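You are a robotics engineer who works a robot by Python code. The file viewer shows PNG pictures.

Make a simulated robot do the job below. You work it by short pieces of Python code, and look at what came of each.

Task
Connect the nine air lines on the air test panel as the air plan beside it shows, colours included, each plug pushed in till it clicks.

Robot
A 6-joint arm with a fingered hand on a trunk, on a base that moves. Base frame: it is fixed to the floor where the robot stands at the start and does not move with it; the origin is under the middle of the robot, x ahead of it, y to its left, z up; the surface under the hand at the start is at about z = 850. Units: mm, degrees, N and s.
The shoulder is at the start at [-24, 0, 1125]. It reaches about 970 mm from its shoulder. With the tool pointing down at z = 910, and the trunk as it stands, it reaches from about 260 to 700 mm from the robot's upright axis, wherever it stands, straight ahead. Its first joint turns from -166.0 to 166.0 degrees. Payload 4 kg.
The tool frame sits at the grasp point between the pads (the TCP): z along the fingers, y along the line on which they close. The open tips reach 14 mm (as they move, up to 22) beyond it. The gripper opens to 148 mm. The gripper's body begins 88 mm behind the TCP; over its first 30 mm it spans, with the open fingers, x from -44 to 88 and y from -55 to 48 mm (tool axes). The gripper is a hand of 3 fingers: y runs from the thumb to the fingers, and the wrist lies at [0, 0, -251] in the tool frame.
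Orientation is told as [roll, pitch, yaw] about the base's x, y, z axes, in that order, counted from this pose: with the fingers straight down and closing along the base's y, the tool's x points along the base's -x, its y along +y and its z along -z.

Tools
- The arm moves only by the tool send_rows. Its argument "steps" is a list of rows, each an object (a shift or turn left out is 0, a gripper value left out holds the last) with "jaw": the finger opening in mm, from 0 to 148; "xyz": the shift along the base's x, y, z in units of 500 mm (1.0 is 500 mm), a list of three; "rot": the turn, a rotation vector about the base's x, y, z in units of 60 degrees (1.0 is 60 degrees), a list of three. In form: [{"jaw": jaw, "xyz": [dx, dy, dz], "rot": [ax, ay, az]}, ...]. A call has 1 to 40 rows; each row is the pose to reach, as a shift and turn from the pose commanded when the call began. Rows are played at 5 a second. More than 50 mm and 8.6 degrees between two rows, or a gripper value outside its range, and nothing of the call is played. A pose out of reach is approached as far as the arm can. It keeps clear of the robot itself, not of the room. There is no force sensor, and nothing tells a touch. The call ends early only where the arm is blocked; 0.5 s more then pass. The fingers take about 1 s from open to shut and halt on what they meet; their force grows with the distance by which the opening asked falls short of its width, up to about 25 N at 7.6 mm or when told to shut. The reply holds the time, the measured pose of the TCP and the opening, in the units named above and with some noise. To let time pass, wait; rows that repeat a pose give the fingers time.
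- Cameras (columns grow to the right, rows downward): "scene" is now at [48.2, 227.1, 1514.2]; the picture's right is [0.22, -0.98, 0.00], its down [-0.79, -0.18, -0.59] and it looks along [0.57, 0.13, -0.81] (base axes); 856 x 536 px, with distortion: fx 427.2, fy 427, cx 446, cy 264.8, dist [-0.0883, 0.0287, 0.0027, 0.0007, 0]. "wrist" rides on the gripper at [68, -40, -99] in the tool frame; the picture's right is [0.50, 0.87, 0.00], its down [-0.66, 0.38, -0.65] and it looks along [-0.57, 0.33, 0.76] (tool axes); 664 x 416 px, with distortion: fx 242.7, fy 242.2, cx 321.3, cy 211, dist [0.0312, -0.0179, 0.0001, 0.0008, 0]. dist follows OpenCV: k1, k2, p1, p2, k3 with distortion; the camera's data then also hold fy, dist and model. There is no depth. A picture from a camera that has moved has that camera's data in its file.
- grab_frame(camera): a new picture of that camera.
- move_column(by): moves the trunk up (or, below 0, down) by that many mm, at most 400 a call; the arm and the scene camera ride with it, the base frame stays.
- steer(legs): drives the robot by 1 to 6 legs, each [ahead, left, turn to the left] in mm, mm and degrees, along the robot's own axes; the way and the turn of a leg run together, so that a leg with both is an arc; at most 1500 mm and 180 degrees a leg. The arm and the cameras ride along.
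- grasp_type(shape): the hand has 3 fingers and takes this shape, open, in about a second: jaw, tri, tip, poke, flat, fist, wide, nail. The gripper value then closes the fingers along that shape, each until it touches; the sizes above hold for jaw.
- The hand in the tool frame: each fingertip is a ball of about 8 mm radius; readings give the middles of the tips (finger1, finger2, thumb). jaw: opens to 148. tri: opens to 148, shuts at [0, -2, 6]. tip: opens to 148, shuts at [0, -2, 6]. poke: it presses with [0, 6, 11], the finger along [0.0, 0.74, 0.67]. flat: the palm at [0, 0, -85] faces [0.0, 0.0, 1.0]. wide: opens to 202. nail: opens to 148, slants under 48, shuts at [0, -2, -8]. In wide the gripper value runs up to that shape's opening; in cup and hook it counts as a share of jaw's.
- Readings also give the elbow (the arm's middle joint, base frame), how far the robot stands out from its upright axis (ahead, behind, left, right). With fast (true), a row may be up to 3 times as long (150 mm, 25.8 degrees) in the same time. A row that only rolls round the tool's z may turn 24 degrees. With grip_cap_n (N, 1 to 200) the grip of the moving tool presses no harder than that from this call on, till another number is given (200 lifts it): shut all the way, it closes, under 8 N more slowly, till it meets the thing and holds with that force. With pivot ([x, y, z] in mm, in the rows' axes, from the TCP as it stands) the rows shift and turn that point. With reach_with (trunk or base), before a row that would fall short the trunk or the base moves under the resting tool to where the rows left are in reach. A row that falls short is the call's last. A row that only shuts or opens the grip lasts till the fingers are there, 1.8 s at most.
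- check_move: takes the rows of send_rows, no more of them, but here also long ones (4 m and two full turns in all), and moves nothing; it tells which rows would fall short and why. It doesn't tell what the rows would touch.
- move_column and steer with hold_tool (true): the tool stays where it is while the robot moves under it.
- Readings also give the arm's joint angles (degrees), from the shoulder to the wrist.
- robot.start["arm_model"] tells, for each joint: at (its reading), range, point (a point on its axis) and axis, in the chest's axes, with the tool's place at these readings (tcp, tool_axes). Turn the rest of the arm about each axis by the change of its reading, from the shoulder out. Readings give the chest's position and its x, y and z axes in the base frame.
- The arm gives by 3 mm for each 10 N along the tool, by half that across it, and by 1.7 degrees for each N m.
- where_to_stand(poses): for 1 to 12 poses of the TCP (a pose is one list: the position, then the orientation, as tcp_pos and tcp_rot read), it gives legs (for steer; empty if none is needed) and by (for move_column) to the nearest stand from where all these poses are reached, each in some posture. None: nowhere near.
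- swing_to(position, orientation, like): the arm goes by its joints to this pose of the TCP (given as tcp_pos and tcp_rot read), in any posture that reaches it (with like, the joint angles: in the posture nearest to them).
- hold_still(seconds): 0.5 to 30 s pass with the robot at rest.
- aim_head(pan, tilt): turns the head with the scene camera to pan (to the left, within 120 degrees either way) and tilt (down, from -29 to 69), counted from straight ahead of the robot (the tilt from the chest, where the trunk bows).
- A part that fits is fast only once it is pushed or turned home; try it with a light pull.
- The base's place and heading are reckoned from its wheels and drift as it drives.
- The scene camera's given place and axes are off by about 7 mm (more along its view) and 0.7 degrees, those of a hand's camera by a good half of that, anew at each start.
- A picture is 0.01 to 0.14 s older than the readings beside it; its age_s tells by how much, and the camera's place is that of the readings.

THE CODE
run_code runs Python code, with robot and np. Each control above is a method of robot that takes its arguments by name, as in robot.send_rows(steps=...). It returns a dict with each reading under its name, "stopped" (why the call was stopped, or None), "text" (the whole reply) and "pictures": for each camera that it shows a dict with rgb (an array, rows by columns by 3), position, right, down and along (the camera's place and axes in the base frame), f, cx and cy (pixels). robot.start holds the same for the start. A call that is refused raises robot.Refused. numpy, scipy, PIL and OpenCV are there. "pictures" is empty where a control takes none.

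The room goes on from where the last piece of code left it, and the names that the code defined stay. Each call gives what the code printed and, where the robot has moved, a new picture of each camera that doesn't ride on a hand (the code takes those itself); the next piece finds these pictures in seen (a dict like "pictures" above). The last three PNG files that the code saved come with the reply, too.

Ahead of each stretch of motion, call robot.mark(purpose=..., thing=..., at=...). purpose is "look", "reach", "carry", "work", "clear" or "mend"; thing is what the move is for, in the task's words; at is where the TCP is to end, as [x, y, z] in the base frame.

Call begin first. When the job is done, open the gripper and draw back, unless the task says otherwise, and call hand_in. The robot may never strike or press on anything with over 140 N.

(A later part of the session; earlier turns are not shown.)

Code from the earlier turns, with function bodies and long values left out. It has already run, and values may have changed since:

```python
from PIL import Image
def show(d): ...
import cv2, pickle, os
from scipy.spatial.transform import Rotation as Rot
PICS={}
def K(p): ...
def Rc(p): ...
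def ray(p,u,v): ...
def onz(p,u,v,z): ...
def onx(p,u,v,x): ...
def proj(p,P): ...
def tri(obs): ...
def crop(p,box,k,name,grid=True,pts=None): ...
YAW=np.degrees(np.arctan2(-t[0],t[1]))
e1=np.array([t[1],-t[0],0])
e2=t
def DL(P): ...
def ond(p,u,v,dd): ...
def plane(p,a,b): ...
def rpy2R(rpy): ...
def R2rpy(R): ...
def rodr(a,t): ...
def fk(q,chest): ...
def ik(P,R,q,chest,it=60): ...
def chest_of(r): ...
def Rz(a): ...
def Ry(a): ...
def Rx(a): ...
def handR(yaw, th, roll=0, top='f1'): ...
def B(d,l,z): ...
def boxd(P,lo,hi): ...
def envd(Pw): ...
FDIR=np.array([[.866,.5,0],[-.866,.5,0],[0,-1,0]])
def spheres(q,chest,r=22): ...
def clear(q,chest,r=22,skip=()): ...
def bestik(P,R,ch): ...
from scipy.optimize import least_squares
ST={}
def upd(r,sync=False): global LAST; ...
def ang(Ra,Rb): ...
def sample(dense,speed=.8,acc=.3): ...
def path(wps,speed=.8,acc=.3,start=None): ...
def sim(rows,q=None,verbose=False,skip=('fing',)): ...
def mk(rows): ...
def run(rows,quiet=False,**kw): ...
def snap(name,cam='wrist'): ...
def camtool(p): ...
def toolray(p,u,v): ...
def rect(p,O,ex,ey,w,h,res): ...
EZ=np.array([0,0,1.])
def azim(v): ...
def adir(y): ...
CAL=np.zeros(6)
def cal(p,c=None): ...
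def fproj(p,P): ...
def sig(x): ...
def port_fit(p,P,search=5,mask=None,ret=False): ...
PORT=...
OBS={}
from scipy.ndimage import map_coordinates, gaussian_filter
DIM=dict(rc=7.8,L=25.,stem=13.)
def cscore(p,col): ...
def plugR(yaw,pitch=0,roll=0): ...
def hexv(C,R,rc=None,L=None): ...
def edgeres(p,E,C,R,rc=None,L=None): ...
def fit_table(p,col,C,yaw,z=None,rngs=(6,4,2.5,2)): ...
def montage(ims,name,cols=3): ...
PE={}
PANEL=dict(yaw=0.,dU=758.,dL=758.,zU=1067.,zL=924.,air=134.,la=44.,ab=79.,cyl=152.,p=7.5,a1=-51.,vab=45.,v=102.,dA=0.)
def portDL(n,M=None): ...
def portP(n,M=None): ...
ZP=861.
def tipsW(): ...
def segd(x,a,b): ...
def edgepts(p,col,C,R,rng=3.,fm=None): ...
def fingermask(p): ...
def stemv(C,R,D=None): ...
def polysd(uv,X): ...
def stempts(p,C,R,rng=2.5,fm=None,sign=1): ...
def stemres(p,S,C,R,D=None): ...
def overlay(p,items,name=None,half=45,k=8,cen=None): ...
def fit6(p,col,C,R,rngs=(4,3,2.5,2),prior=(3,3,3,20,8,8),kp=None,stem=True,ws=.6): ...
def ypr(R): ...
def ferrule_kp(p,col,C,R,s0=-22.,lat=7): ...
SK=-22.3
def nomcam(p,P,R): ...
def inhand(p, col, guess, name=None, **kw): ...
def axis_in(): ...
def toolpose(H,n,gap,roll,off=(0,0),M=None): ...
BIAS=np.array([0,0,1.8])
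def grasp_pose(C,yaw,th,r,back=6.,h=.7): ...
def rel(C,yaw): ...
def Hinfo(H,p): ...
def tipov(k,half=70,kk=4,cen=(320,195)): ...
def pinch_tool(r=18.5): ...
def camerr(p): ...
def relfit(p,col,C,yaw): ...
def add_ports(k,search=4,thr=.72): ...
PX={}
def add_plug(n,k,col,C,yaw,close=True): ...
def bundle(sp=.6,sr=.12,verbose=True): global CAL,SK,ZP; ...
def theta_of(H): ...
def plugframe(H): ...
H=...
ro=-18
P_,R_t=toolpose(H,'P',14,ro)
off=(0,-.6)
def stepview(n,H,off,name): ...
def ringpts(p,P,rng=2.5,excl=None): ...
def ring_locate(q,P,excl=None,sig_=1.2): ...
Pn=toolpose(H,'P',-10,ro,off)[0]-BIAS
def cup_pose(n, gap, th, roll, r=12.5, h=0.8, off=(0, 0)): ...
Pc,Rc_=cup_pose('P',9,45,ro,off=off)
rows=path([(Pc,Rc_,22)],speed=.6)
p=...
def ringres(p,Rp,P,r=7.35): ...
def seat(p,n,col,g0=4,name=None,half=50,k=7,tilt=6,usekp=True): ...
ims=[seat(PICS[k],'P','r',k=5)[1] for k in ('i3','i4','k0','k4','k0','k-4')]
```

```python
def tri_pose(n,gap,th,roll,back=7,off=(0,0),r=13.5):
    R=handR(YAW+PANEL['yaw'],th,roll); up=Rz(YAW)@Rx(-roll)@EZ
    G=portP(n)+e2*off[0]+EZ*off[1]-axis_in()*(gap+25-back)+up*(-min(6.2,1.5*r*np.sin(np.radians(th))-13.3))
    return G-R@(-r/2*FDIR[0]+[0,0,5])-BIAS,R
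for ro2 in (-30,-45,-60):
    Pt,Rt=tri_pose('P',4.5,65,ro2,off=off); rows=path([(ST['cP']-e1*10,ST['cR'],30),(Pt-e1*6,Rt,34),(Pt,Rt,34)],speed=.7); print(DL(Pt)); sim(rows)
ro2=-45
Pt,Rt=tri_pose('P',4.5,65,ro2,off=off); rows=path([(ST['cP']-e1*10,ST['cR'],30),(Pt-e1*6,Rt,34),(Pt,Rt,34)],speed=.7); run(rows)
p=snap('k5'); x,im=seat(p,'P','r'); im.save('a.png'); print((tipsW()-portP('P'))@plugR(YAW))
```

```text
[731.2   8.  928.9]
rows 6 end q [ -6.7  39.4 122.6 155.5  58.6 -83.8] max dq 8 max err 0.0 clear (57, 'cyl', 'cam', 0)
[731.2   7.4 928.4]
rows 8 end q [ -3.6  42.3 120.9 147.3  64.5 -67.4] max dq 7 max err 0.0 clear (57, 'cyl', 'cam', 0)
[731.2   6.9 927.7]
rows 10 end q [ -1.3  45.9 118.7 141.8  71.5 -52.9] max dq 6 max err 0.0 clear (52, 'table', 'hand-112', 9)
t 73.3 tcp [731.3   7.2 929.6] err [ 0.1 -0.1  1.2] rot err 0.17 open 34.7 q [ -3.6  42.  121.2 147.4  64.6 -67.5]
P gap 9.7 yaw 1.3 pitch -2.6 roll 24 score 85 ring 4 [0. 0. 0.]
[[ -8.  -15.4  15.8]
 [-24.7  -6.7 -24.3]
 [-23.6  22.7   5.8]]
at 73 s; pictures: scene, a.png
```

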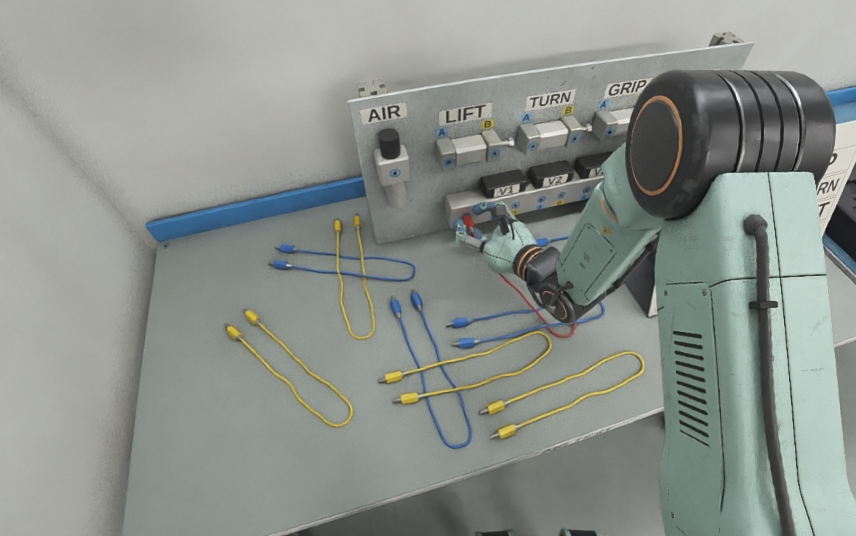

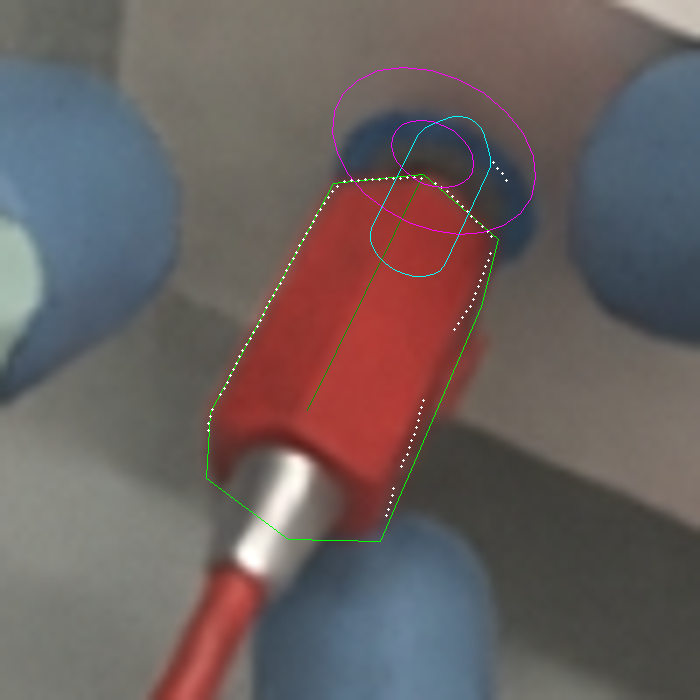

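```python
print(PICS['k5']['age_s'],camerr(PICS['k5']))
r=robot.hold_still(seconds=.5); upd(r); p=snap('k6'); print(p['age_s'],camerr(p),ST['tips'].ravel())
x,im=seat(p,'P','r'); im.save('a.png'); crop(p,(0,0,664,416),2,'b.png',pts=fproj(cal(p),[portP(n) for n in ('P','1A','1B','2A','2B','AIR','LA','LB')]))
```

```text
0.044 [-0.  -1.2  0.4]
0.056 [-0.4 -1.   0.3] [ 22.   11.4   6.5 -22.3  11.6   5.7  -0.6 -24.5   6.2]
P gap 10.0 yaw 1.3 pitch -4.8 roll 27 score 82 ring 3 [0. 0. 0.]
at 74 s; pictures: scene, a.png, b.png
```

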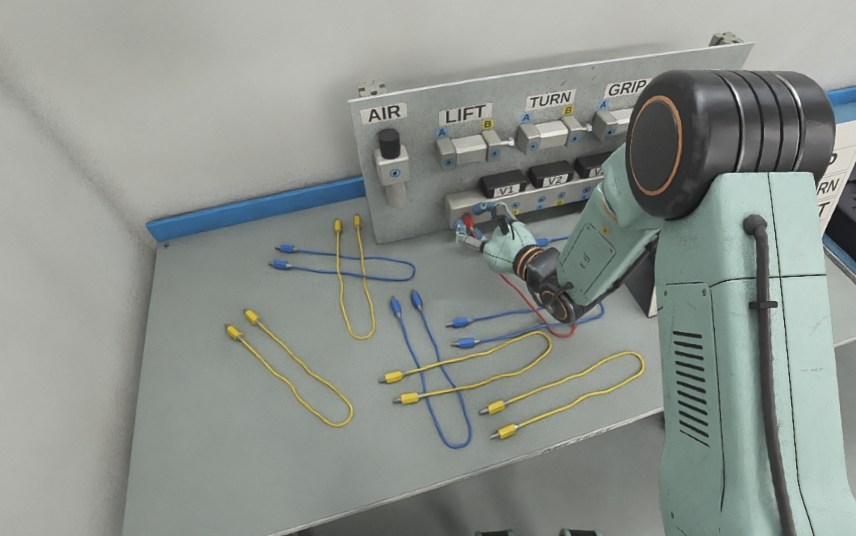

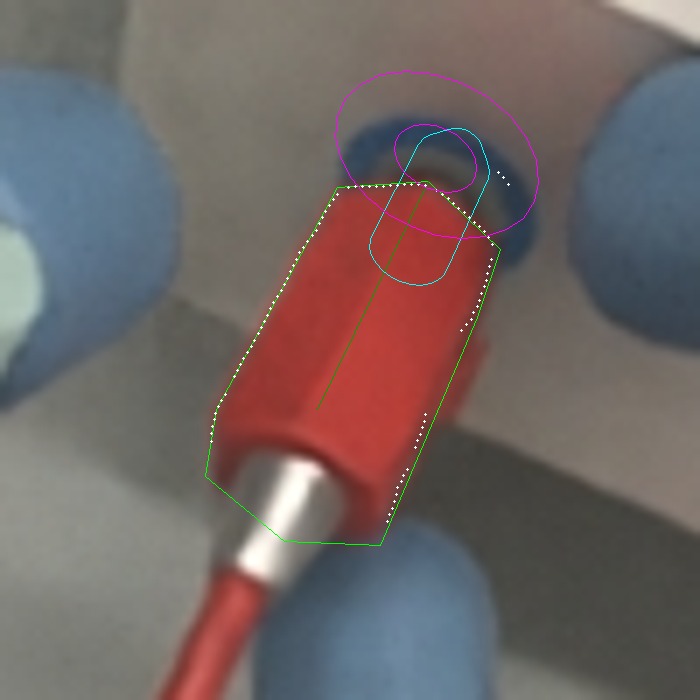

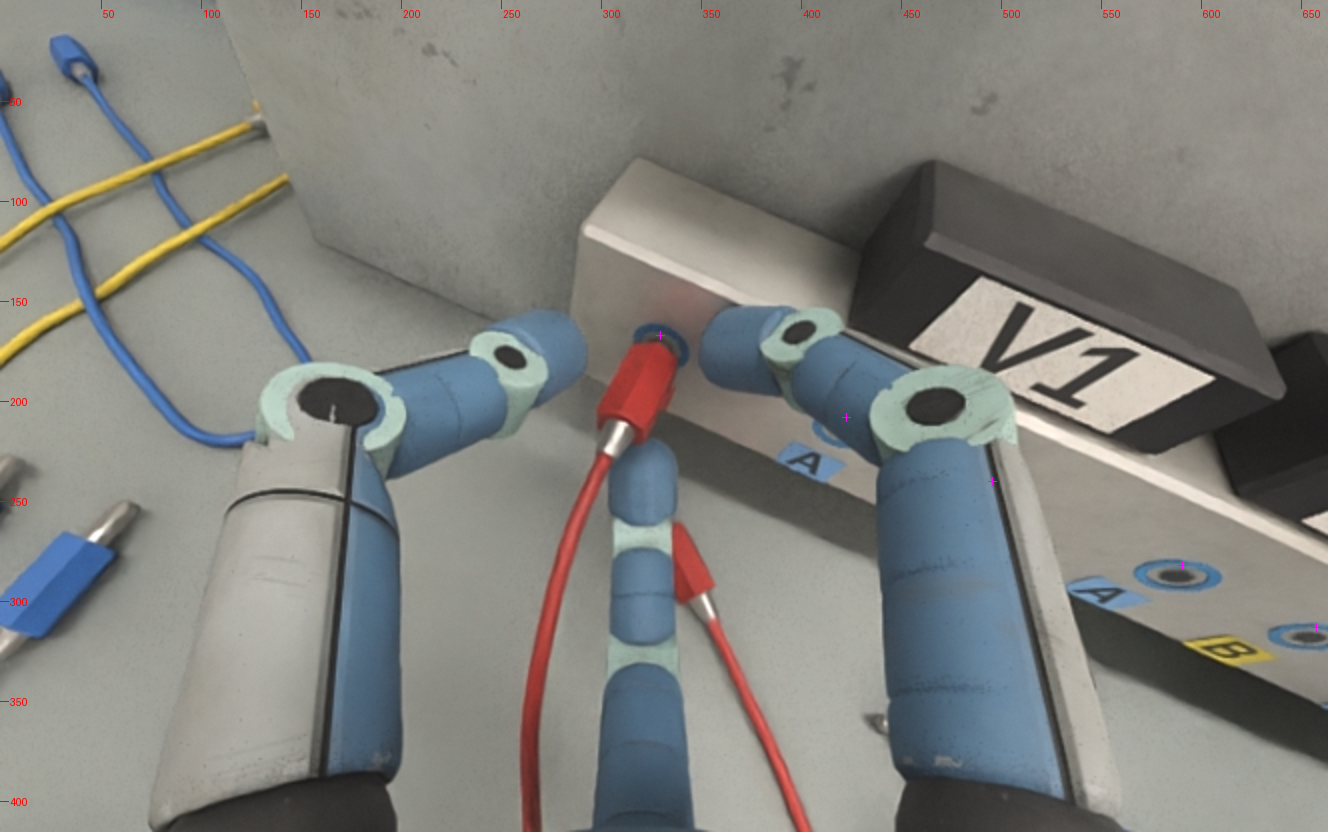

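```python
q=cal(PICS['k6'])
for n in ('2A','2B'):
    Q,sc,x,sdv=port_fit(q,portP(n),9,ret=True); print(n,DL(Q-portP(n)),sc,x); OBS['k6',n]=fproj(q,Q)[0]; OBS['k5',n]=port_fit(cal(PICS['k5']),portP(n),9)[0]
Qg=ond(q,329.5,173.5,755.4); Q,Rp=ring_locate(q,Qg,[fproj(q,hexv(Qg-e1*17,plugR(YAW),rc=8.5))],sig_=.8); print(DL(Q-portP('P')),len(Rp)); OBS['k6','P']=fproj(q,Q)[0]
for k in ('i1','j0'): add_ports(k)
for key in [('B2','i0'),('B3a','i0'),('B3b','i0')]: print(key,key in PE, DL(PE[key][0]) if key in PE else '')
import inspect
src_prior=(859.3,1.)
def bundle(sp=.6,sr=.12,verbose=True,zprior=None,nfev=15):
    global CAL,ZP,SK
    keys=list(PANEL); pn=sorted({n for n,k in PE}); ks=sorted({k for k,n in OBS}|{k for n,k in PE})
    p0=[np.mean([np.r_[f[0][:2],f[1]] for (m,k),f in PE.items() if m==n],0) for n in pn]
    x0=np.r_[CAL,ZP,DIM['rc'],DIM['L'],DIM['stem'],SK,[PANEL[k] for k in keys],np.ravel(p0),np.zeros(6*len(ks))]
    o1=11+len(keys); o2=o1+3*len(pn)
    def f(x,parts=False):
        M=dict(zip(keys,x[11:o1])); cams={k:cal(PICS[k],x[:6]+x[o2+6*i:o2+6*i+6]) for i,k in enumerate(ks)}; D=dict(DIM,L=x[8],stem=x[9])
        r1=np.concatenate([(fproj(cams[k],portP(n,M))[0]-uv)/.2 for (k,n),uv in OBS.items()])
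        r2=[]
        for (n,k),f_ in PE.items():
            v=x[o1+3*pn.index(n):][:3]; c=np.r_[v[:2],x[6]]; R_=plugR(v[2]); r2.append(edgeres(cams[k],f_[2],c,R_,x[7],x[8])/1.5)
            if (n,k) in PX:
                S,kp=PX[n,k]; r2.append(stemres(cams[k],S,c,R_,D)/2.5); r2.append((fproj(cams[k],c+R_[:,0]*x[10])[0]-kp)/.4)
        r2=np.concatenate(r2)
        r3=(x[o2:].reshape(-1,6)/[sp,sp,sp,sr,sr,sr]).ravel()
        r4=np.r_[x[:6]/[3,3,4,.4,.4,.4],(x[6:o1]-x0[6:o1])/20]
        if parts: return r1*.2,r2*1.5,x[o2:].reshape(-1,6)
        return np.r_[r1,r2,r3,r4]
    s_=least_squares(f,x0,loss='soft_l1',f_scale=2.5,max_nfev=nfev,x_scale='jac'); x=s_.x; sd=np.sqrt(np.diag(np.linalg.pinv(s_.jac.T@s_.jac)))
    CAL=x[:6].copy(); ZP=x[6]; PANEL.update(zip(keys,map(float,x[11:o1]))); DIM['rc'],DIM['L'],DIM['stem'],SK=map(float,x[7:11])
    r1,r2,dl=f(x,True)
    with np.printoptions(precision=2):
        print('CAL',CAL,'sd',sd[:6]); print('zp,rc,L,stem,SK',x[6:11],sd[6:11]); print({k:(round(PANEL[k],2),round(float(s),2)) for k,s in zip(keys,sd[11:o1])}); print('rms',r1.std(),r2.std())
        if verbose:
            for k,d in zip(ks,dl): print(k,d)
    return {n:x[o1+3*i:][:3] for i,n in enumerate(pn)}
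OLD=(CAL.copy(),ZP,dict(PANEL),dict(DIM),SK)
PP=bundle()
```

```text
2A [ 0.  -3.8 -4.8] 0.8741682171821594 [3.8 4.8 1.6 8.8]
2B [  -0.  -602.7  914.5] 0.19907480478286743 [ 602.7 -914.5    0.1 1539.1]
[-0.  -1.4 -4.5] 23
('B2', 'i0') True [638.9 143.1 859.8]
('B3a', 'i0') True [531.4  83.  859.8]
('B3b', 'i0') True [573.4  80.8 859.8]
CAL [-0.46  0.52  0.3   0.21  0.51 -0.29] sd [0.66 0.72 1.52 0.13 0.12 0.21]
zp,rc,L,stem,SK [860.75   7.84  24.77  14.17 -21.96] [1.44 0.04 0.15 0.33 0.2 ]
{'yaw': (0.32, 0.3), 'dU': (755.87, 1.01), 'dL': (755.48, 0.78), 'zU': (1068.32, 1.48), 'zL': (927.96, 1.37), 'air': (135.65, 0.72), 'la': (45.66, 0.73), 'ab': (80.18, 0.6), 'cyl': (150.38, 0.59), 'p': (10.34, 0.63), 'a1': (-47.85, 0.69), 'vab': (43.64, 0.16), 'v': (100.59, 0.33), 'dA': (-0.03, 0.42)}
rms 97.95746938632556 0.36893557043643505
i0 [ 0.43  0.1   1.14 -0.01  0.22 -0.01]
i1 [ 0.24  0.12 -0.   -0.01  0.02  0.01]
j0 [-0.68  0.52  0.06 -0.1  -0.06 -0.02]
k5 [-0.53 -0.2   0.91 -0.12 10.59  0.09]
k6 [-3.1  -2.63 -3.02 -0.04  0.82  0.11]
n0 [ 0.02  0.52  0.95  0.03 -0.03 -0.06]
n1 [-0.03  0.52  0.88  0.02 -0.03 -0.05]
n2 [-0.09 -0.58  0.5   0.05 -0.   -0.  ]
n6 [-0.45 -0.56  0.52  0.1  -0.07  0.01]
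t0 [ 0.53 -0.23  0.02  0.01  0.06  0.03]
t2 [ 0.31  0.78 -0.08 -0.06  0.04  0.  ]
w1 [ 0.14 -0.23 -0.13  0.07 -0.11 -0.05]
w2 [-0.83  0.26 -0.44 -0.   -0.15 -0.07]
w3 [ 0.06 -0.26 -0.03  0.12 -0.02 -0.06]
w4 [ 0.19  0.27  0.19  0.05 -0.02 -0.1 ]
w5 [ 0.6  -0.1   0.16  0.01  0.07 -0.02]
at 74 s; pictures: none, as the robot has not moved
```

```python
for k in (('k6','2B'),('k5','2B')): OBS.pop(k)
CAL,ZP,SK=OLD[0].copy(),OLD[1],OLD[4]; PANEL.update(OLD[2]); DIM.update(OLD[3])
print({k:v for k,v in OBS.items() if k[0] in('k5','k6','i0','i1','j0')})
PP=bundle()
CAL,ZP,SK=OLD[0].copy(),OLD[1],OLD[4]; PANEL.update(OLD[2]); DIM.update(OLD[3])
for k in ('i0','n0','w5','k6','i1','k0','j0'):
    q=cal(PICS[k]); s_=[]
    for n in ('B2','B3a','B3b','B4'):
        uv=fproj(q,np.r_[PP[n][:2],ZP])[0]
        if 10<uv[0]<654 and 10<uv[1]<406:
            f=fit_table(q,'b',np.r_[PP[n][:2],ZP],PP[n][2],rngs=(8,6,4,2.5,2))
            if f is not None and len(f[2])>25: s_.append((n,DL(f[0])[:2].round(1).tolist(),len(f[2]),round(f[3],2)))
    print(k,s_)
```

```text
{('i0', 'P'): array([359.6, 130.3]), ('k6', '2A'): array([587.6, 287.4]), ('k5', '2A'): array([587.9, 288. ]), ('k6', 'P'): array([330. , 173.2]), ('i1', 'P'): array([359.2, 137.2]), ('j0', 'P'): array([429.8, 193. ]), ('j0', '1A'): array([417.1, 273.6]), ('j0', '1B'): array([409.2, 325.4]), ('j0', '2A'): array([400.6, 381.9])}
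CAL [ 0.4   0.74 -0.    0.17  0.24  0.14] sd [0.61 0.64 1.41 0.11 0.1  0.18]
zp,rc,L,stem,SK [860.23   7.89  24.91  14.3  -22.15] [1.34 0.04 0.15 0.33 0.21]
{'yaw': (-0.65, 0.27), 'dU': (754.87, 1.0), 'dL': (755.39, 0.77), 'zU': (1069.06, 1.35), 'zL': (928.41, 1.24), 'air': (134.53, 0.58), 'la': (44.48, 0.57), 'ab': (79.68, 0.58), 'cyl': (149.46, 0.58), 'p': (9.34, 0.48), 'a1': (-48.44, 0.54), 'vab': (43.84, 0.15), 'v': (99.73, 0.32), 'dA': (-0.38, 0.41)}
rms 0.10898745301596206 0.3651126319932603
i0 [0.81 0.08 1.46 0.02 0.23 0.06]
i1 [ 0.49  0.18  0.01 -0.03  0.06  0.02]
j0 [-0.68  0.48 -0.42 -0.16 -0.1   0.06]
k5 [ 0.48 -1.88 -0.16  0.15  0.06 -0.18]
k6 [-0.28 -2.75 -1.17  0.1   0.05 -0.03]
n0 [ 0.01  0.44  0.52 -0.07 -0.01 -0.02]
n1 [-0.12  0.42  0.14 -0.05 -0.02 -0.02]
n2 [-0.17 -0.66  0.6   0.1  -0.02  0.  ]
n6 [-0.64 -0.15  0.35  0.04 -0.1   0.04]
t0 [ 0.23 -0.41 -0.03  0.05  0.04  0.03]
t2 [ 0.01  0.48 -0.14 -0.06  0.01  0.  ]
w1 [ 0.    0.22 -0.32 -0.04 -0.02  0.08]
w2 [-0.45  0.22 -0.57 -0.   -0.05  0.04]
w3 [ 0.14 -0.51 -0.61  0.1  -0.   -0.08]
w4 [-0.03 -0.03 -0.47 -0.02 -0.01 -0.05]
w5 [ 0.36 -0.25  0.12  0.04  0.05 -0.01]
i0 [('B2', [639.3, 142.8], 120, 0.31), ('B3a', [532.0, 82.6], 124, 0.42), ('B3b', [573.8, 80.5], 115, 0.23), ('B4', [659.8, -135.1], 61, 0.18)]
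n0 [('B4', [661.1, -134.6], 48, 0.15)]
w5 [('B4', [659.9, -133.5], 36, 0.27)]
k6 [('B2', [640.2, 138.1], 121, 0.85)]
i1 [('B2', [641.0, 140.8], 119, 0.26), ('B3a', [534.6, 81.3], 120, 0.67), ('B3b', [576.1, 79.2], 115, 0.17), ('B4', [661.2, -134.4], 60, 0.19)]
k0 [('B4', [659.9, -133.7], 46, 0.25)]
j0 [('B3b', [577.8, 79.3], 92, 0.58), ('B4', [662.9, -133.6], 67, 0.27)]
at 74 s; pictures: none, as the robot has not moved
```

```python
USED={}
def ring_obs(q,names,excl,rng,fm):
    O={}
    for n in names:
        P=portP(n); v=P-q['position']; dist=np.linalg.norm(v)
        if v@q['along']<20 or (v@e1)/dist<.2 or dist>380: continue
        uv=fproj(q,P)[0]
        if not(6<uv[0]<658 and 6<uv[1]<410): continue
        ex=list(excl)
        for m in USED:
            if (portP(m)-q['position'])@q['along']>60: ex.append(fproj(q,hexv(portP(m)-e1*15,plugR(YAW),rc=8.5,L=29)))
        Rp=ringpts(q,P,rng,ex)
        if len(Rp):
            ok=(Rp[:,1]>3)&(Rp[:,1]<660)&(Rp[:,2]>3)&(Rp[:,2]<412)
            ok&=map_coordinates(fm,[Rp[:,2],Rp[:,1]],order=1)<.1
            Rp=Rp[ok]
        if len(Rp)>=10: O[n]=Rp
    return O
def bigfingers(p):
    m=fingermask(p).astype('u1'); m=cv2.morphologyEx(m,cv2.MORPH_OPEN,np.ones((11,11),'u1')); return cv2.dilate(m,np.ones((5,5),'u1')).astype('f4')
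def shiftcam(q,x):
    # x: shift of the hand in bench axes (mm), small turn about the wrist (deg)
    o=dict(q); W=q['W']; Rm=Rot.from_rotvec(np.radians(x[3:6])).as_matrix()
    o['position']=W+Rm@(q['position']-W)+B(*x[:3]); o['right'],o['down'],o['along']=Rc(q)@Rm.T; o['dR']=Rm; return o
def locate(p,held=None,x0=None,names=None,verbose=True):
    P0_=p['cP']+BIAS; q=nomcam(p,P0_,p['cR']); q['W']=P0_; fm=bigfingers(p); names=names or list(PORT)
    def ex(c):
        if held is None: return []
        C_,R_=p['cP']+BIAS+p['cR']@held[0],p['cR']@held[1]; return [fproj(q,hexv(C_,R_)),fproj(q,stemv(C_,R_))]
    excl=ex(q); best=None
    starts=[np.zeros(6) if x0 is None else np.array(x0,float)]
    starts+=[starts[0]+np.r_[B_@np.eye(3),0,0,0] for B_ in (DL(q['right']*3),DL(-q['right']*3),DL(q['down']*3),DL(-q['down']*3))]
    for x in starts:
        for rng in (3.5,2.5,2):
            O=ring_obs(shiftcam(q,x),names,excl,rng,fm)
            if not O: break
            def f(v):
                c=shiftcam(q,v); return np.concatenate([ringres(c,Rp,portP(n))/.6 for n,Rp in O.items()]+[v/[1.8,1.8,1.8,.3,.3,.3]])
            s_=least_squares(f,x,loss='soft_l1'); x=s_.x
        if not O: continue
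        sc=np.exp(-(s_.fun[:-6]*.6)**2/.5).sum()
        if best is None or sc>best[0]: best=(sc,x,O,s_)
    if best is None: print('no rings'); return None
    sc,x,O,s_=best; sd=np.sqrt(np.diag(np.linalg.inv(s_.jac.T@s_.jac)))
    if verbose: print('hand off',x,'sd',sd[:3],{n:len(v) for n,v in O.items()},'score',round(sc))
    c=shiftcam(q,x); c['O']=O; c['x']=x; return c
def ringpts(p,P,rng=2.5,excl=None):
    if '_rs' not in p:
        I=cv2.GaussianBlur(p['rgb'].astype('f4'),(0,0),.5); p['_rs']=(I[...,2]-I[...,0])/(I.sum(2)/3+15)
    sc=p['_rs']; a=np.arange(0,2*np.pi,np.pi/24); U=lambda a:np.outer(np.cos(a),e2)+np.outer(np.sin(a),EZ)
    X=fproj(p,P+7.35*U(a)); X2=fproj(p,P+8.35*U(a)); T=fproj(p,P+7.35*U(a+.1))-fproj(p,P+7.35*U(a-.1))
    N=np.c_[T[:,1],-T[:,0]]/np.linalg.norm(T,axis=1)[:,None]; N*=np.sign((N*(X2-X)).sum(1))[:,None]
    ok=np.ones(len(a),bool)
    for e in excl or []: ok&=polysd(e,X)>2.5
    s_=np.arange(-rng-3,rng+3.01,.25); XY=X[:,None]+s_[None,:,None]*N[:,None]; V=map_coordinates(sc,[XY[...,1],XY[...,0]],order=1); out=[]
    for i in np.nonzero(ok)[0]:
        v=V[i]; k=12+v[12:-12].argmax(); lo=max(v[:k].min(),v[k:].min())
        if v[k]-lo<.1 or v[k]<.1 or k in(12,len(v)-13): continue
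        w_=np.clip(v-(lo+v[k])/2,0,None)*(np.abs(np.arange(len(v))-k)<14); out.append((a[i],*(X[i]+N[i]*(w_*s_).sum()/w_.sum()),*N[i]))
    return np.array(out).reshape(-1,5)
def snap(name,cam='wrist'):
    p=dict(robot.grab_frame(camera=cam)['pictures'][cam]); p.update(P=ST['P'].copy(),R=ST['R'].copy(),tips=ST['tips'].copy(),cP=ST['cP'].copy(),cR=ST['cR'].copy(),q=ST['q'].copy())
    I=cv2.GaussianBlur(p['rgb'].astype('f4'),(0,0),.5); p['_rs']=(I[...,2]-I[...,0])/(I.sum(2)/3+15); PICS[name]=p; return p
def seat(p,n,col,g0=3,name=None,half=50,k=7,tilt=5,usekp=True,x0=None):
    had=n in USED; USED[n]=col; q=locate(p,x0=x0,verbose=False)
    if not had: USED.pop(n)
    if q is None: q=cal(p); q['O']={}; q['x']=np.zeros(6)
    a=axis_in(); Q=portP(n); y0=YAW+PANEL['yaw']; fm=fingermask(q).astype('f4')
    def pose(v):
        R=plugR(y0+v[1],v[2],v[3]); return Q+a*3-R[:,0]*(v[0]+3+12.5)+e2*v[4]+EZ*v[5],R
    best=None
    for r0 in (0,20,40):
      for gg in (g0-2,g0+2):
        x=np.array([gg,0,0,r0,0,0.])
        kp=ferrule_kp(q,col,*pose(x)) if usekp else None
        for rng in (4,2.5,2):
            E=edgepts(q,col,*pose(x),rng,fm)
            def f(v):
                c,R=pose(v); o=[edgeres(q,E,c,R)/.5,[(v[0]-g0)/10,v[1]/tilt,v[2]/tilt,(v[3]-r0)/30,v[4]/.25,v[5]/.25]]
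                if usekp: o.append((fproj(q,c+R[:,0]*SK)[0]-kp)/.8)
                return np.concatenate(o)
            s_=least_squares(f,x,loss='soft_l1'); x=s_.x
        sc=np.exp(-edgeres(q,E,*pose(x))**2/.5).sum()
        if best is None or sc>best[0]: best=(sc,x,E,kp)
    sc,x,E,kp=best; c,R=pose(x)
    im=overlay(q,[(c,R,E,q['O'].get(n,np.zeros((0,5)))[:,1:3]),(Q,None)],name,half=half,k=k)
    print(n,'gap %.1f yaw %.1f pitch %.1f roll %.0f'%tuple(x[:4]),'score',round(sc),'rings',{m:len(v) for m,v in q['O'].items()},'hand off',q['x'][:3]); return x,im,q
PANEL.update(dU=755.3,dL=755.3,zU=1068.6,zL=928.6,air=134.4,la=44.4,ab=80.,cyl=150.,p=9.4,a1=-48.6,vab=44.,v=100.,dA=0.,yaw=-.6)
for k in ('i0','i1','n0','j0','w4'): print(k,end=' '); locate(PICS[k],held=H if k=='i1' else None)
ims=[seat(PICS[k],'P','r',g0=4)[1] for k in ('i4','k6')]; montage(ims,'a.png')
```

```text
i0 hand off [ 0.5 -0.1  1.1  0.2  0.   0.1] sd [0.3 0.1 0.5] {'P': 48, '2A': 24, '2B': 24, '3A': 33, '3B': 28} score 100
i1 hand off [-0.5  0.   1.3  0.1 -0.   0.3] sd [0.4 0.1 0.7] {'P': 48, '2A': 25, '2B': 26} score 80
n0 hand off [ 0.9  0.9  0.1 -0.1  0.   0.1] sd [0.5 0.1 0.4] {'P': 16, '1A': 48, '1B': 48, '2A': 48} score 157
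j0 hand off [ 0.5  0.8 -0.2 -0.1 -0.  -0.1] sd [0.4 0.1 0.4] {'P': 48, '1A': 48, '1B': 48, '2A': 48} score 189
w4 hand off [-0.1  1.3  0.3 -0.1  0.1 -0. ] sd [0.4 0.2 0.6] {'P': 15, '1A': 48, '1B': 48, '2A': 48, '2B': 48} score 200
P gap 5.4 yaw -0.1 pitch 0.7 roll 28 score 102 rings {'1A': 39} hand off [-2.6  2.1  2.2]
P gap 6.5 yaw 1.1 pitch -3.1 roll 27 score 82 rings {'2A': 48, '2B': 28} hand off [0.5 0.8 2.7]
at 74 s; pictures: a.png
```

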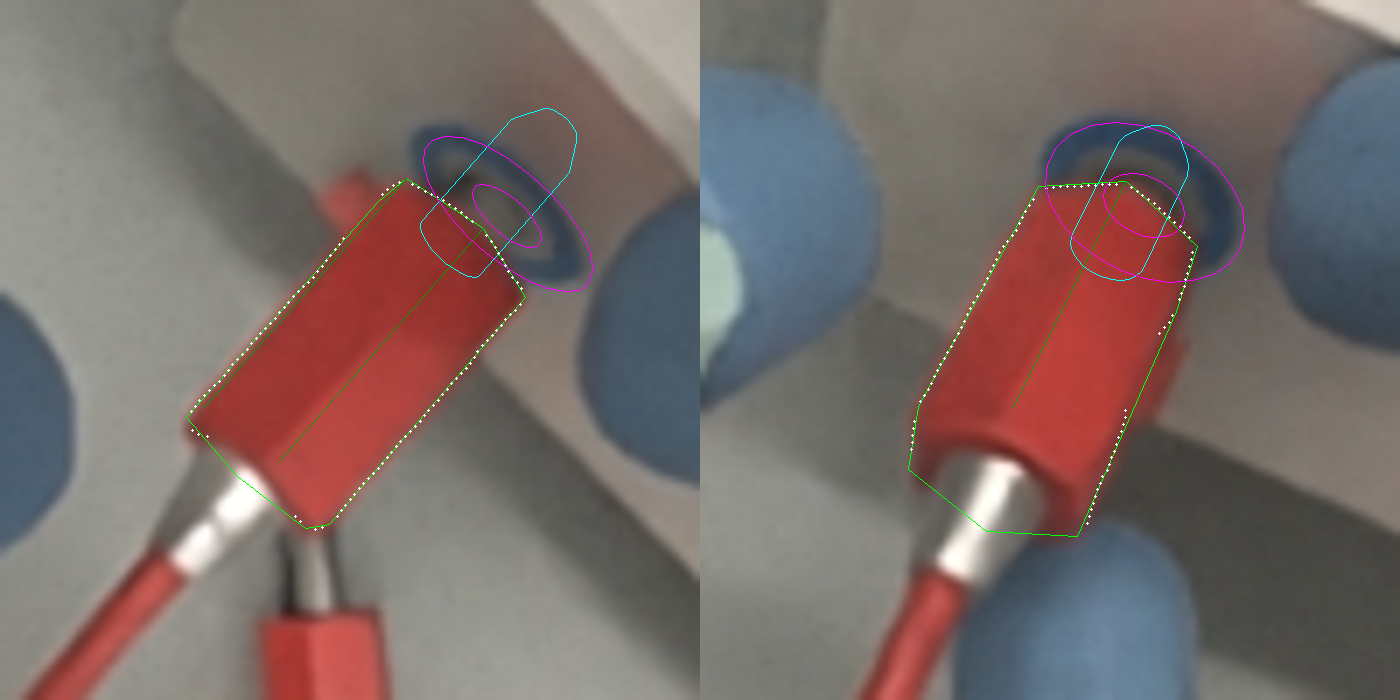

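```python
def ring_obs(q,names,excl,rng,fm):
    O={}; ex=list(excl)
    for m,g in USED.items():
        if (portP(m)-q['position'])@q['along']>60: ex.append(fproj(q,hexv(portP(m)-e1*(g+13.5),plugR(YAW),rc=7.2,L=25)))
    for n in names:
        P=portP(n); v=P-q['position']; dist=np.linalg.norm(v)
        if v@q['along']<20 or (v@e1)/dist<.2 or dist>380: continue
        uv=fproj(q,P)[0]
        if not(6<uv[0]<658 and 6<uv[1]<410): continue
        Rp=ringpts(q,P,rng,ex)
        if len(Rp):
            ok=(Rp[:,1]>3)&(Rp[:,1]<660)&(Rp[:,2]>3)&(Rp[:,2]<412)
            ok&=map_coordinates(fm,[Rp[:,2],Rp[:,1]],order=1)<.1
            Rp=Rp[ok]
        if len(Rp)>=8: O[n]=Rp
    return O
def seat(p,n,col,g0=3,name=None,half=50,k=7,tilt=5,usekp=True,x0=None):
    old=USED.get(n); USED[n]=g0; q=locate(p,x0=x0,verbose=False)
    if old is None: USED.pop(n)
    else: USED[n]=old
    if q is None: q=cal(p); q['O']={}; q['x']=np.zeros(6)
    a=axis_in(); Q=portP(n); y0=YAW+PANEL['yaw']; fm=fingermask(q).astype('f4')
    def pose(v):
        R=plugR(y0+v[1],v[2],v[3]); return Q+a*3-R[:,0]*(v[0]+3+12.5)+e2*v[4]+EZ*v[5],R
    best=None
    for r0 in (0,20,40):
      for gg in (g0-2,g0+2):
        x=np.array([gg,0,0,r0,0,0.])
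        kp=ferrule_kp(q,col,*pose(x)) if usekp else None
        for rng in (4,2.5,2):
            E=edgepts(q,col,*pose(x),rng,fm)
            def f(v):
                c,R=pose(v); o=[edgeres(q,E,c,R)/.5,[(v[0]-g0)/10,v[1]/tilt,v[2]/tilt,(v[3]-r0)/30,v[4]/.25,v[5]/.25]]
                if usekp: o.append((fproj(q,c+R[:,0]*SK)[0]-kp)/.8)
                return np.concatenate(o)
            s_=least_squares(f,x,loss='soft_l1'); x=s_.x
        sc=np.exp(-edgeres(q,E,*pose(x))**2/.5).sum()
        if best is None or sc>best[0]: best=(sc,x,E,kp)
    sc,x,E,kp=best; c,R=pose(x)
    im=overlay(q,[(c,R,E,q['O'].get(n,np.zeros((0,5)))[:,1:3]),(Q,None)],name,half=half,k=k)
    print(n,'gap %.1f yaw %.1f pitch %.1f roll %.0f'%tuple(x[:4]),'score',round(sc),'rings',{m:len(v) for m,v in q['O'].items()},'hand off',q['x'][:3]); return x,im,q
o=[seat(PICS[k],'P','r',g0=4.5) for k in ('i4','k6')]; montage([x[1] for x in o],'a.png')
```

```text
P gap 4.7 yaw 0.3 pitch 3.6 roll 27 score 102 rings {'P': 34, '1A': 39} hand off [-1.4  0.4 -0. ]
P gap 6.6 yaw 1.2 pitch -3.6 roll 28 score 82 rings {'P': 28, '2A': 48, '2B': 28} hand off [1.1 0.3 1.9]
at 74 s; pictures: a.png
```

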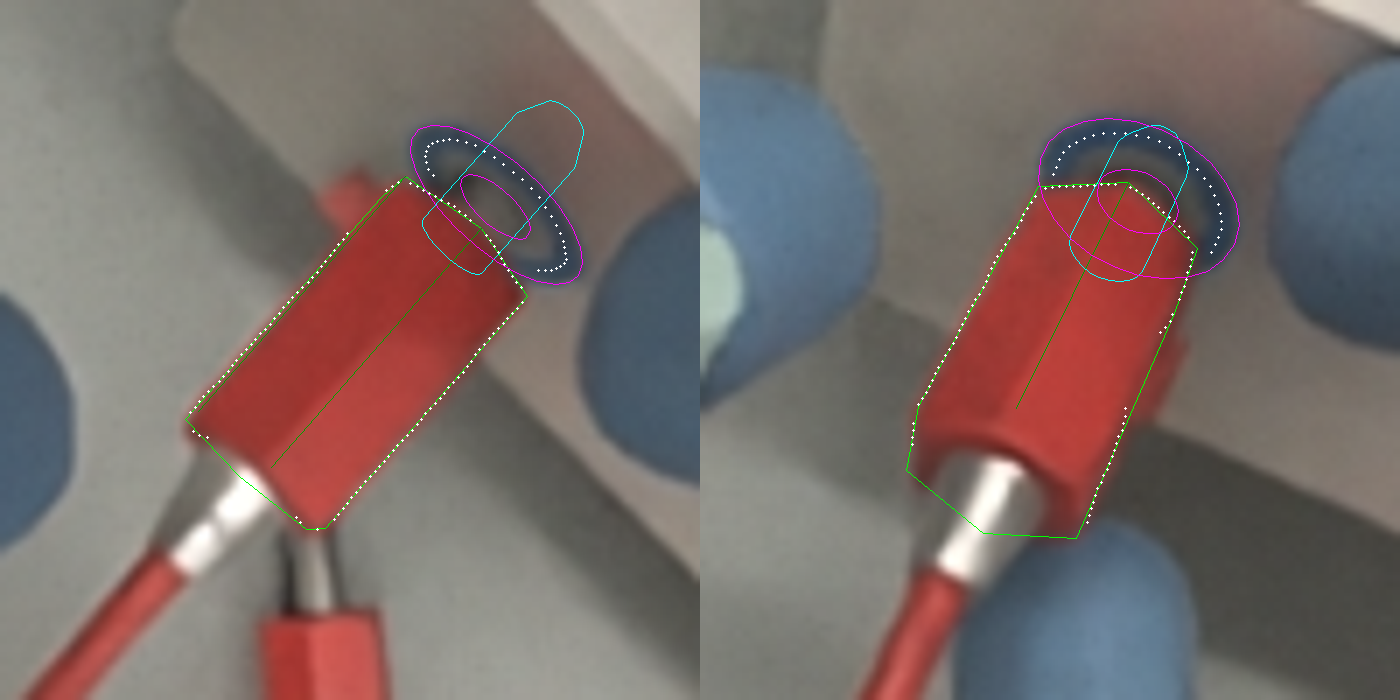

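```python
hx=B(*o[1][2]['x'][:3]); ims=[]
def tp(g): return tri_pose('P',g,65,ro2,back=6)[0]-hx
run([(tp(5.5),Rt,34),(tp(5.5),Rt,10),(tp(5.5),Rt,0),(tp(5.5),Rt,0)],grip_cap_n=200); print(ST['tips'].ravel())
def look(name,box=(270,130,380,250),k=4):
    p=snap(name); crop(p,box,k,'/tmp/t.png'); return Image.open('/tmp/t.png').copy()
ims.append(look('m0')); print(camerr(PICS['m0']))
for g in (3,.5,-2,-4.5,-7):
    run([(tp(g),Rt,0)]); ims.append(look('m%g'%g)); print(g,ST['tips'].ravel(),camerr(PICS['m%g'%g]))
    if DL(ST['P']-ST['cP'])[0]<-7: break
montage(ims,'a.png',3)
```

```text
t 75.7 tcp [726.8   6.4 929.8] err [-1.2 -0.7  2.7] rot err 0.34 open 15.0 q [ -3.5  42.  121.7 147.6  65.2 -67.9]
[  9.3   5.1   3.8 -12.7   7.9   4.    0.6 -12.4   4.5]
[-1.2 -0.7  0.3]
t 76.1 tcp [727.3   6.1 930. ] err [-3.3 -1.1  2.9] rot err 0.37 open 14.7 q [ -3.6  42.1 121.5 147.7  65.2 -67.9]
3 [  9.4   4.9   3.  -12.7   7.9   4.    0.6 -12.4   4.5] [-3.3 -1.   0.5]
t 76.5 tcp [729.2   6.3 929.2] err [-3.8 -0.8  2.1] rot err 0.45 open 14.8 q [ -3.6  42.1 121.4 147.6  64.9 -67.8]
0.5 [  8.2   5.    2.3 -12.7   7.9   4.    0.6 -12.4   4.5] [-5.3 -0.7  2. ]
t 77.2 tcp [728.7   6.8 930.7] err [-6.8 -0.3  3.6] rot err 0.47 open 14.8 q [ -3.6  42.1 121.1 147.5  64.6 -67.6]
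-2 [  8.2   5.    2.3 -11.8   6.7   4.6   0.6 -12.4   4.5] [-5.6  0.   2.3]
t 77.8 tcp [732.8   7.2 930.4] err [-5.2  0.2  3.3] rot err 0.44 open 14.8 q [ -3.7  42.2 120.5 147.4  64.2 -67.3]
-4.5 [  8.2   5.    2.3 -12.6   7.1   5.    0.6 -12.4   4.5] [-5.4 -1.6  2.1]
t 78.1 tcp [734.6   6.1 930.3] err [-6.  -0.9  3.2] rot err 0.23 open 14.8 q [ -3.7  42.3 120.3 147.5  64.2 -67.3]
-7 [  8.2   5.    2.3 -12.6   7.1   5.    0.6 -12.4   4.5] [-7.2 -0.5  3.4]
at 78 s; pictures: scene, t.png, a.png
```

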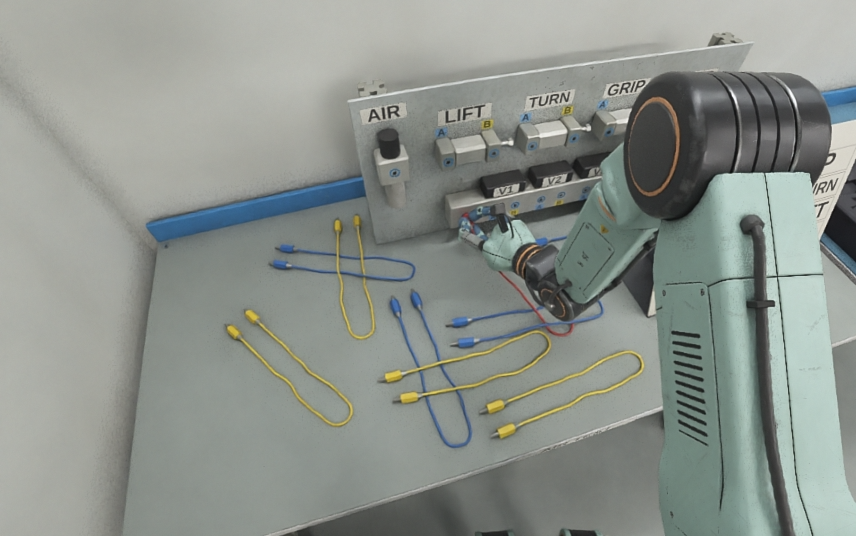

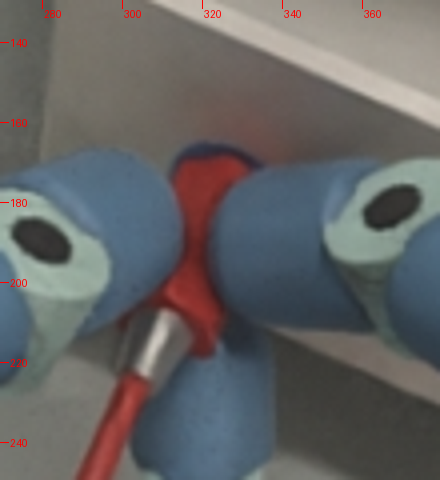

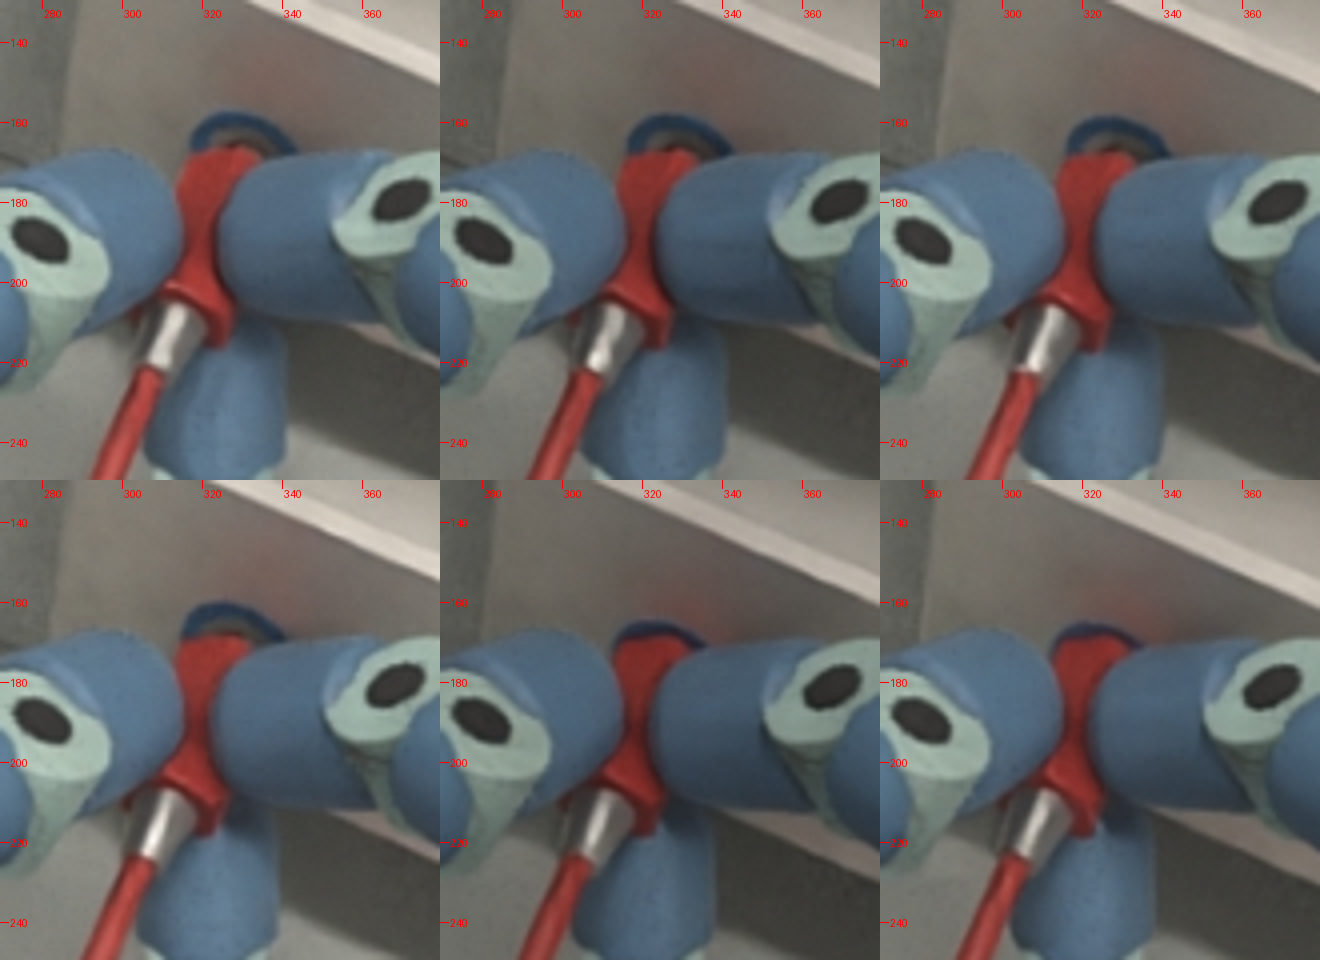

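```python
ims=[]
run([(tp(-2),Rt,0),(tp(1),Rt,0),(tp(3),Rt,0),(tp(3),Rt,0)]); ims.append(look('m_pull')); print(camerr(PICS['m_pull']))
robot.mark(purpose='clear',thing='red air line plug in port P',at=[float(x) for x in tp(30)])
run([(tp(0),Rt,0),(tp(1),Rt,20),(tp(6),Rt,34),(tp(14),Rt,34),(tp(20),Rt,34),(tp(20),Rt,34)]); p=snap('m_free'); x,im,q=seat(p,'P','r',g0=1); ims.append(im.resize((440,440))); montage(ims,'a.png')
```

```text
t 79.0 tcp [732.7   6.3 930.3] err [ 2.1 -0.8  3.2] rot err 0.65 open 14.4 q [ -3.7  42.2 121.  147.8  64.9 -67.7]
[2.  1.1 2.2]
t 80.3 tcp [713.7   7.8 929.8] err [0.1 0.6 2.7] rot err 0.37 open 34.8 q [ -3.1  41.4 124.4 147.6  66.8 -69. ]
P gap 2.9 yaw 1.7 pitch -2.7 roll 20 score 62 rings {'P': 8, '2A': 48, '2B': 38} hand off [1.1 0.9 1.7]
at 80 s; pictures: scene, t.png, a.png
```

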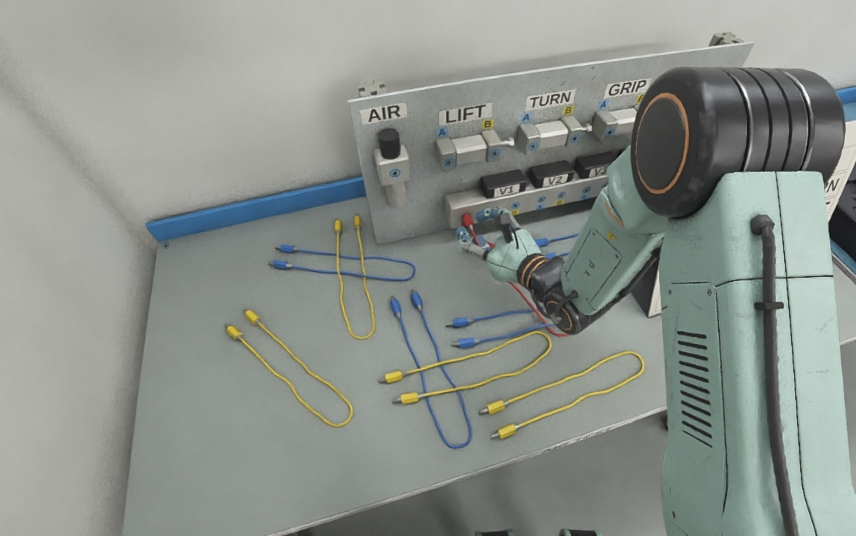

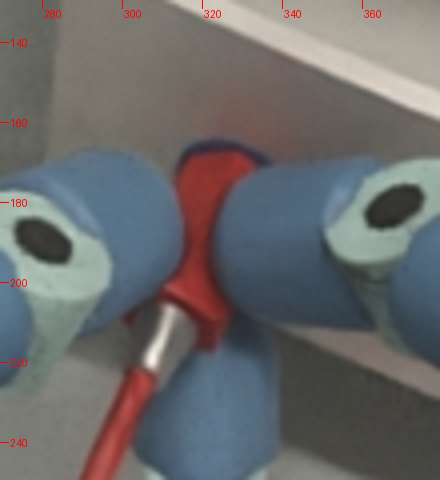

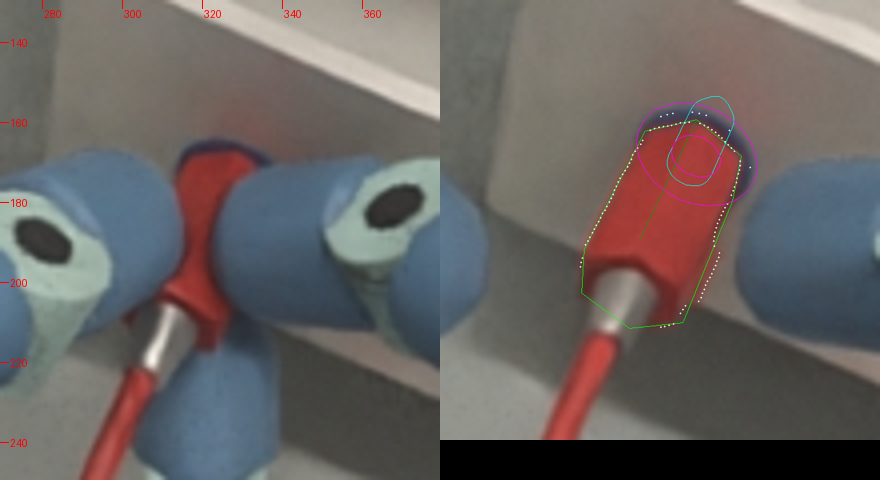

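```python
USED['P']=1.
def look(name,box=(270,130,380,250),k=4):
    p=snap(name); x0,y0,x1,y1=box
    return Image.fromarray(p['rgb']).crop(box).resize(((x1-x0)*k,(y1-y0)*k),Image.BICUBIC)
crop(PICS['m_free'],(0,0,664,416),2,'a.png')
crop(PICS['i4'],(0,0,664,416),2,'b.png')
```

```text
at 80 s; pictures: a.png, b.png
```

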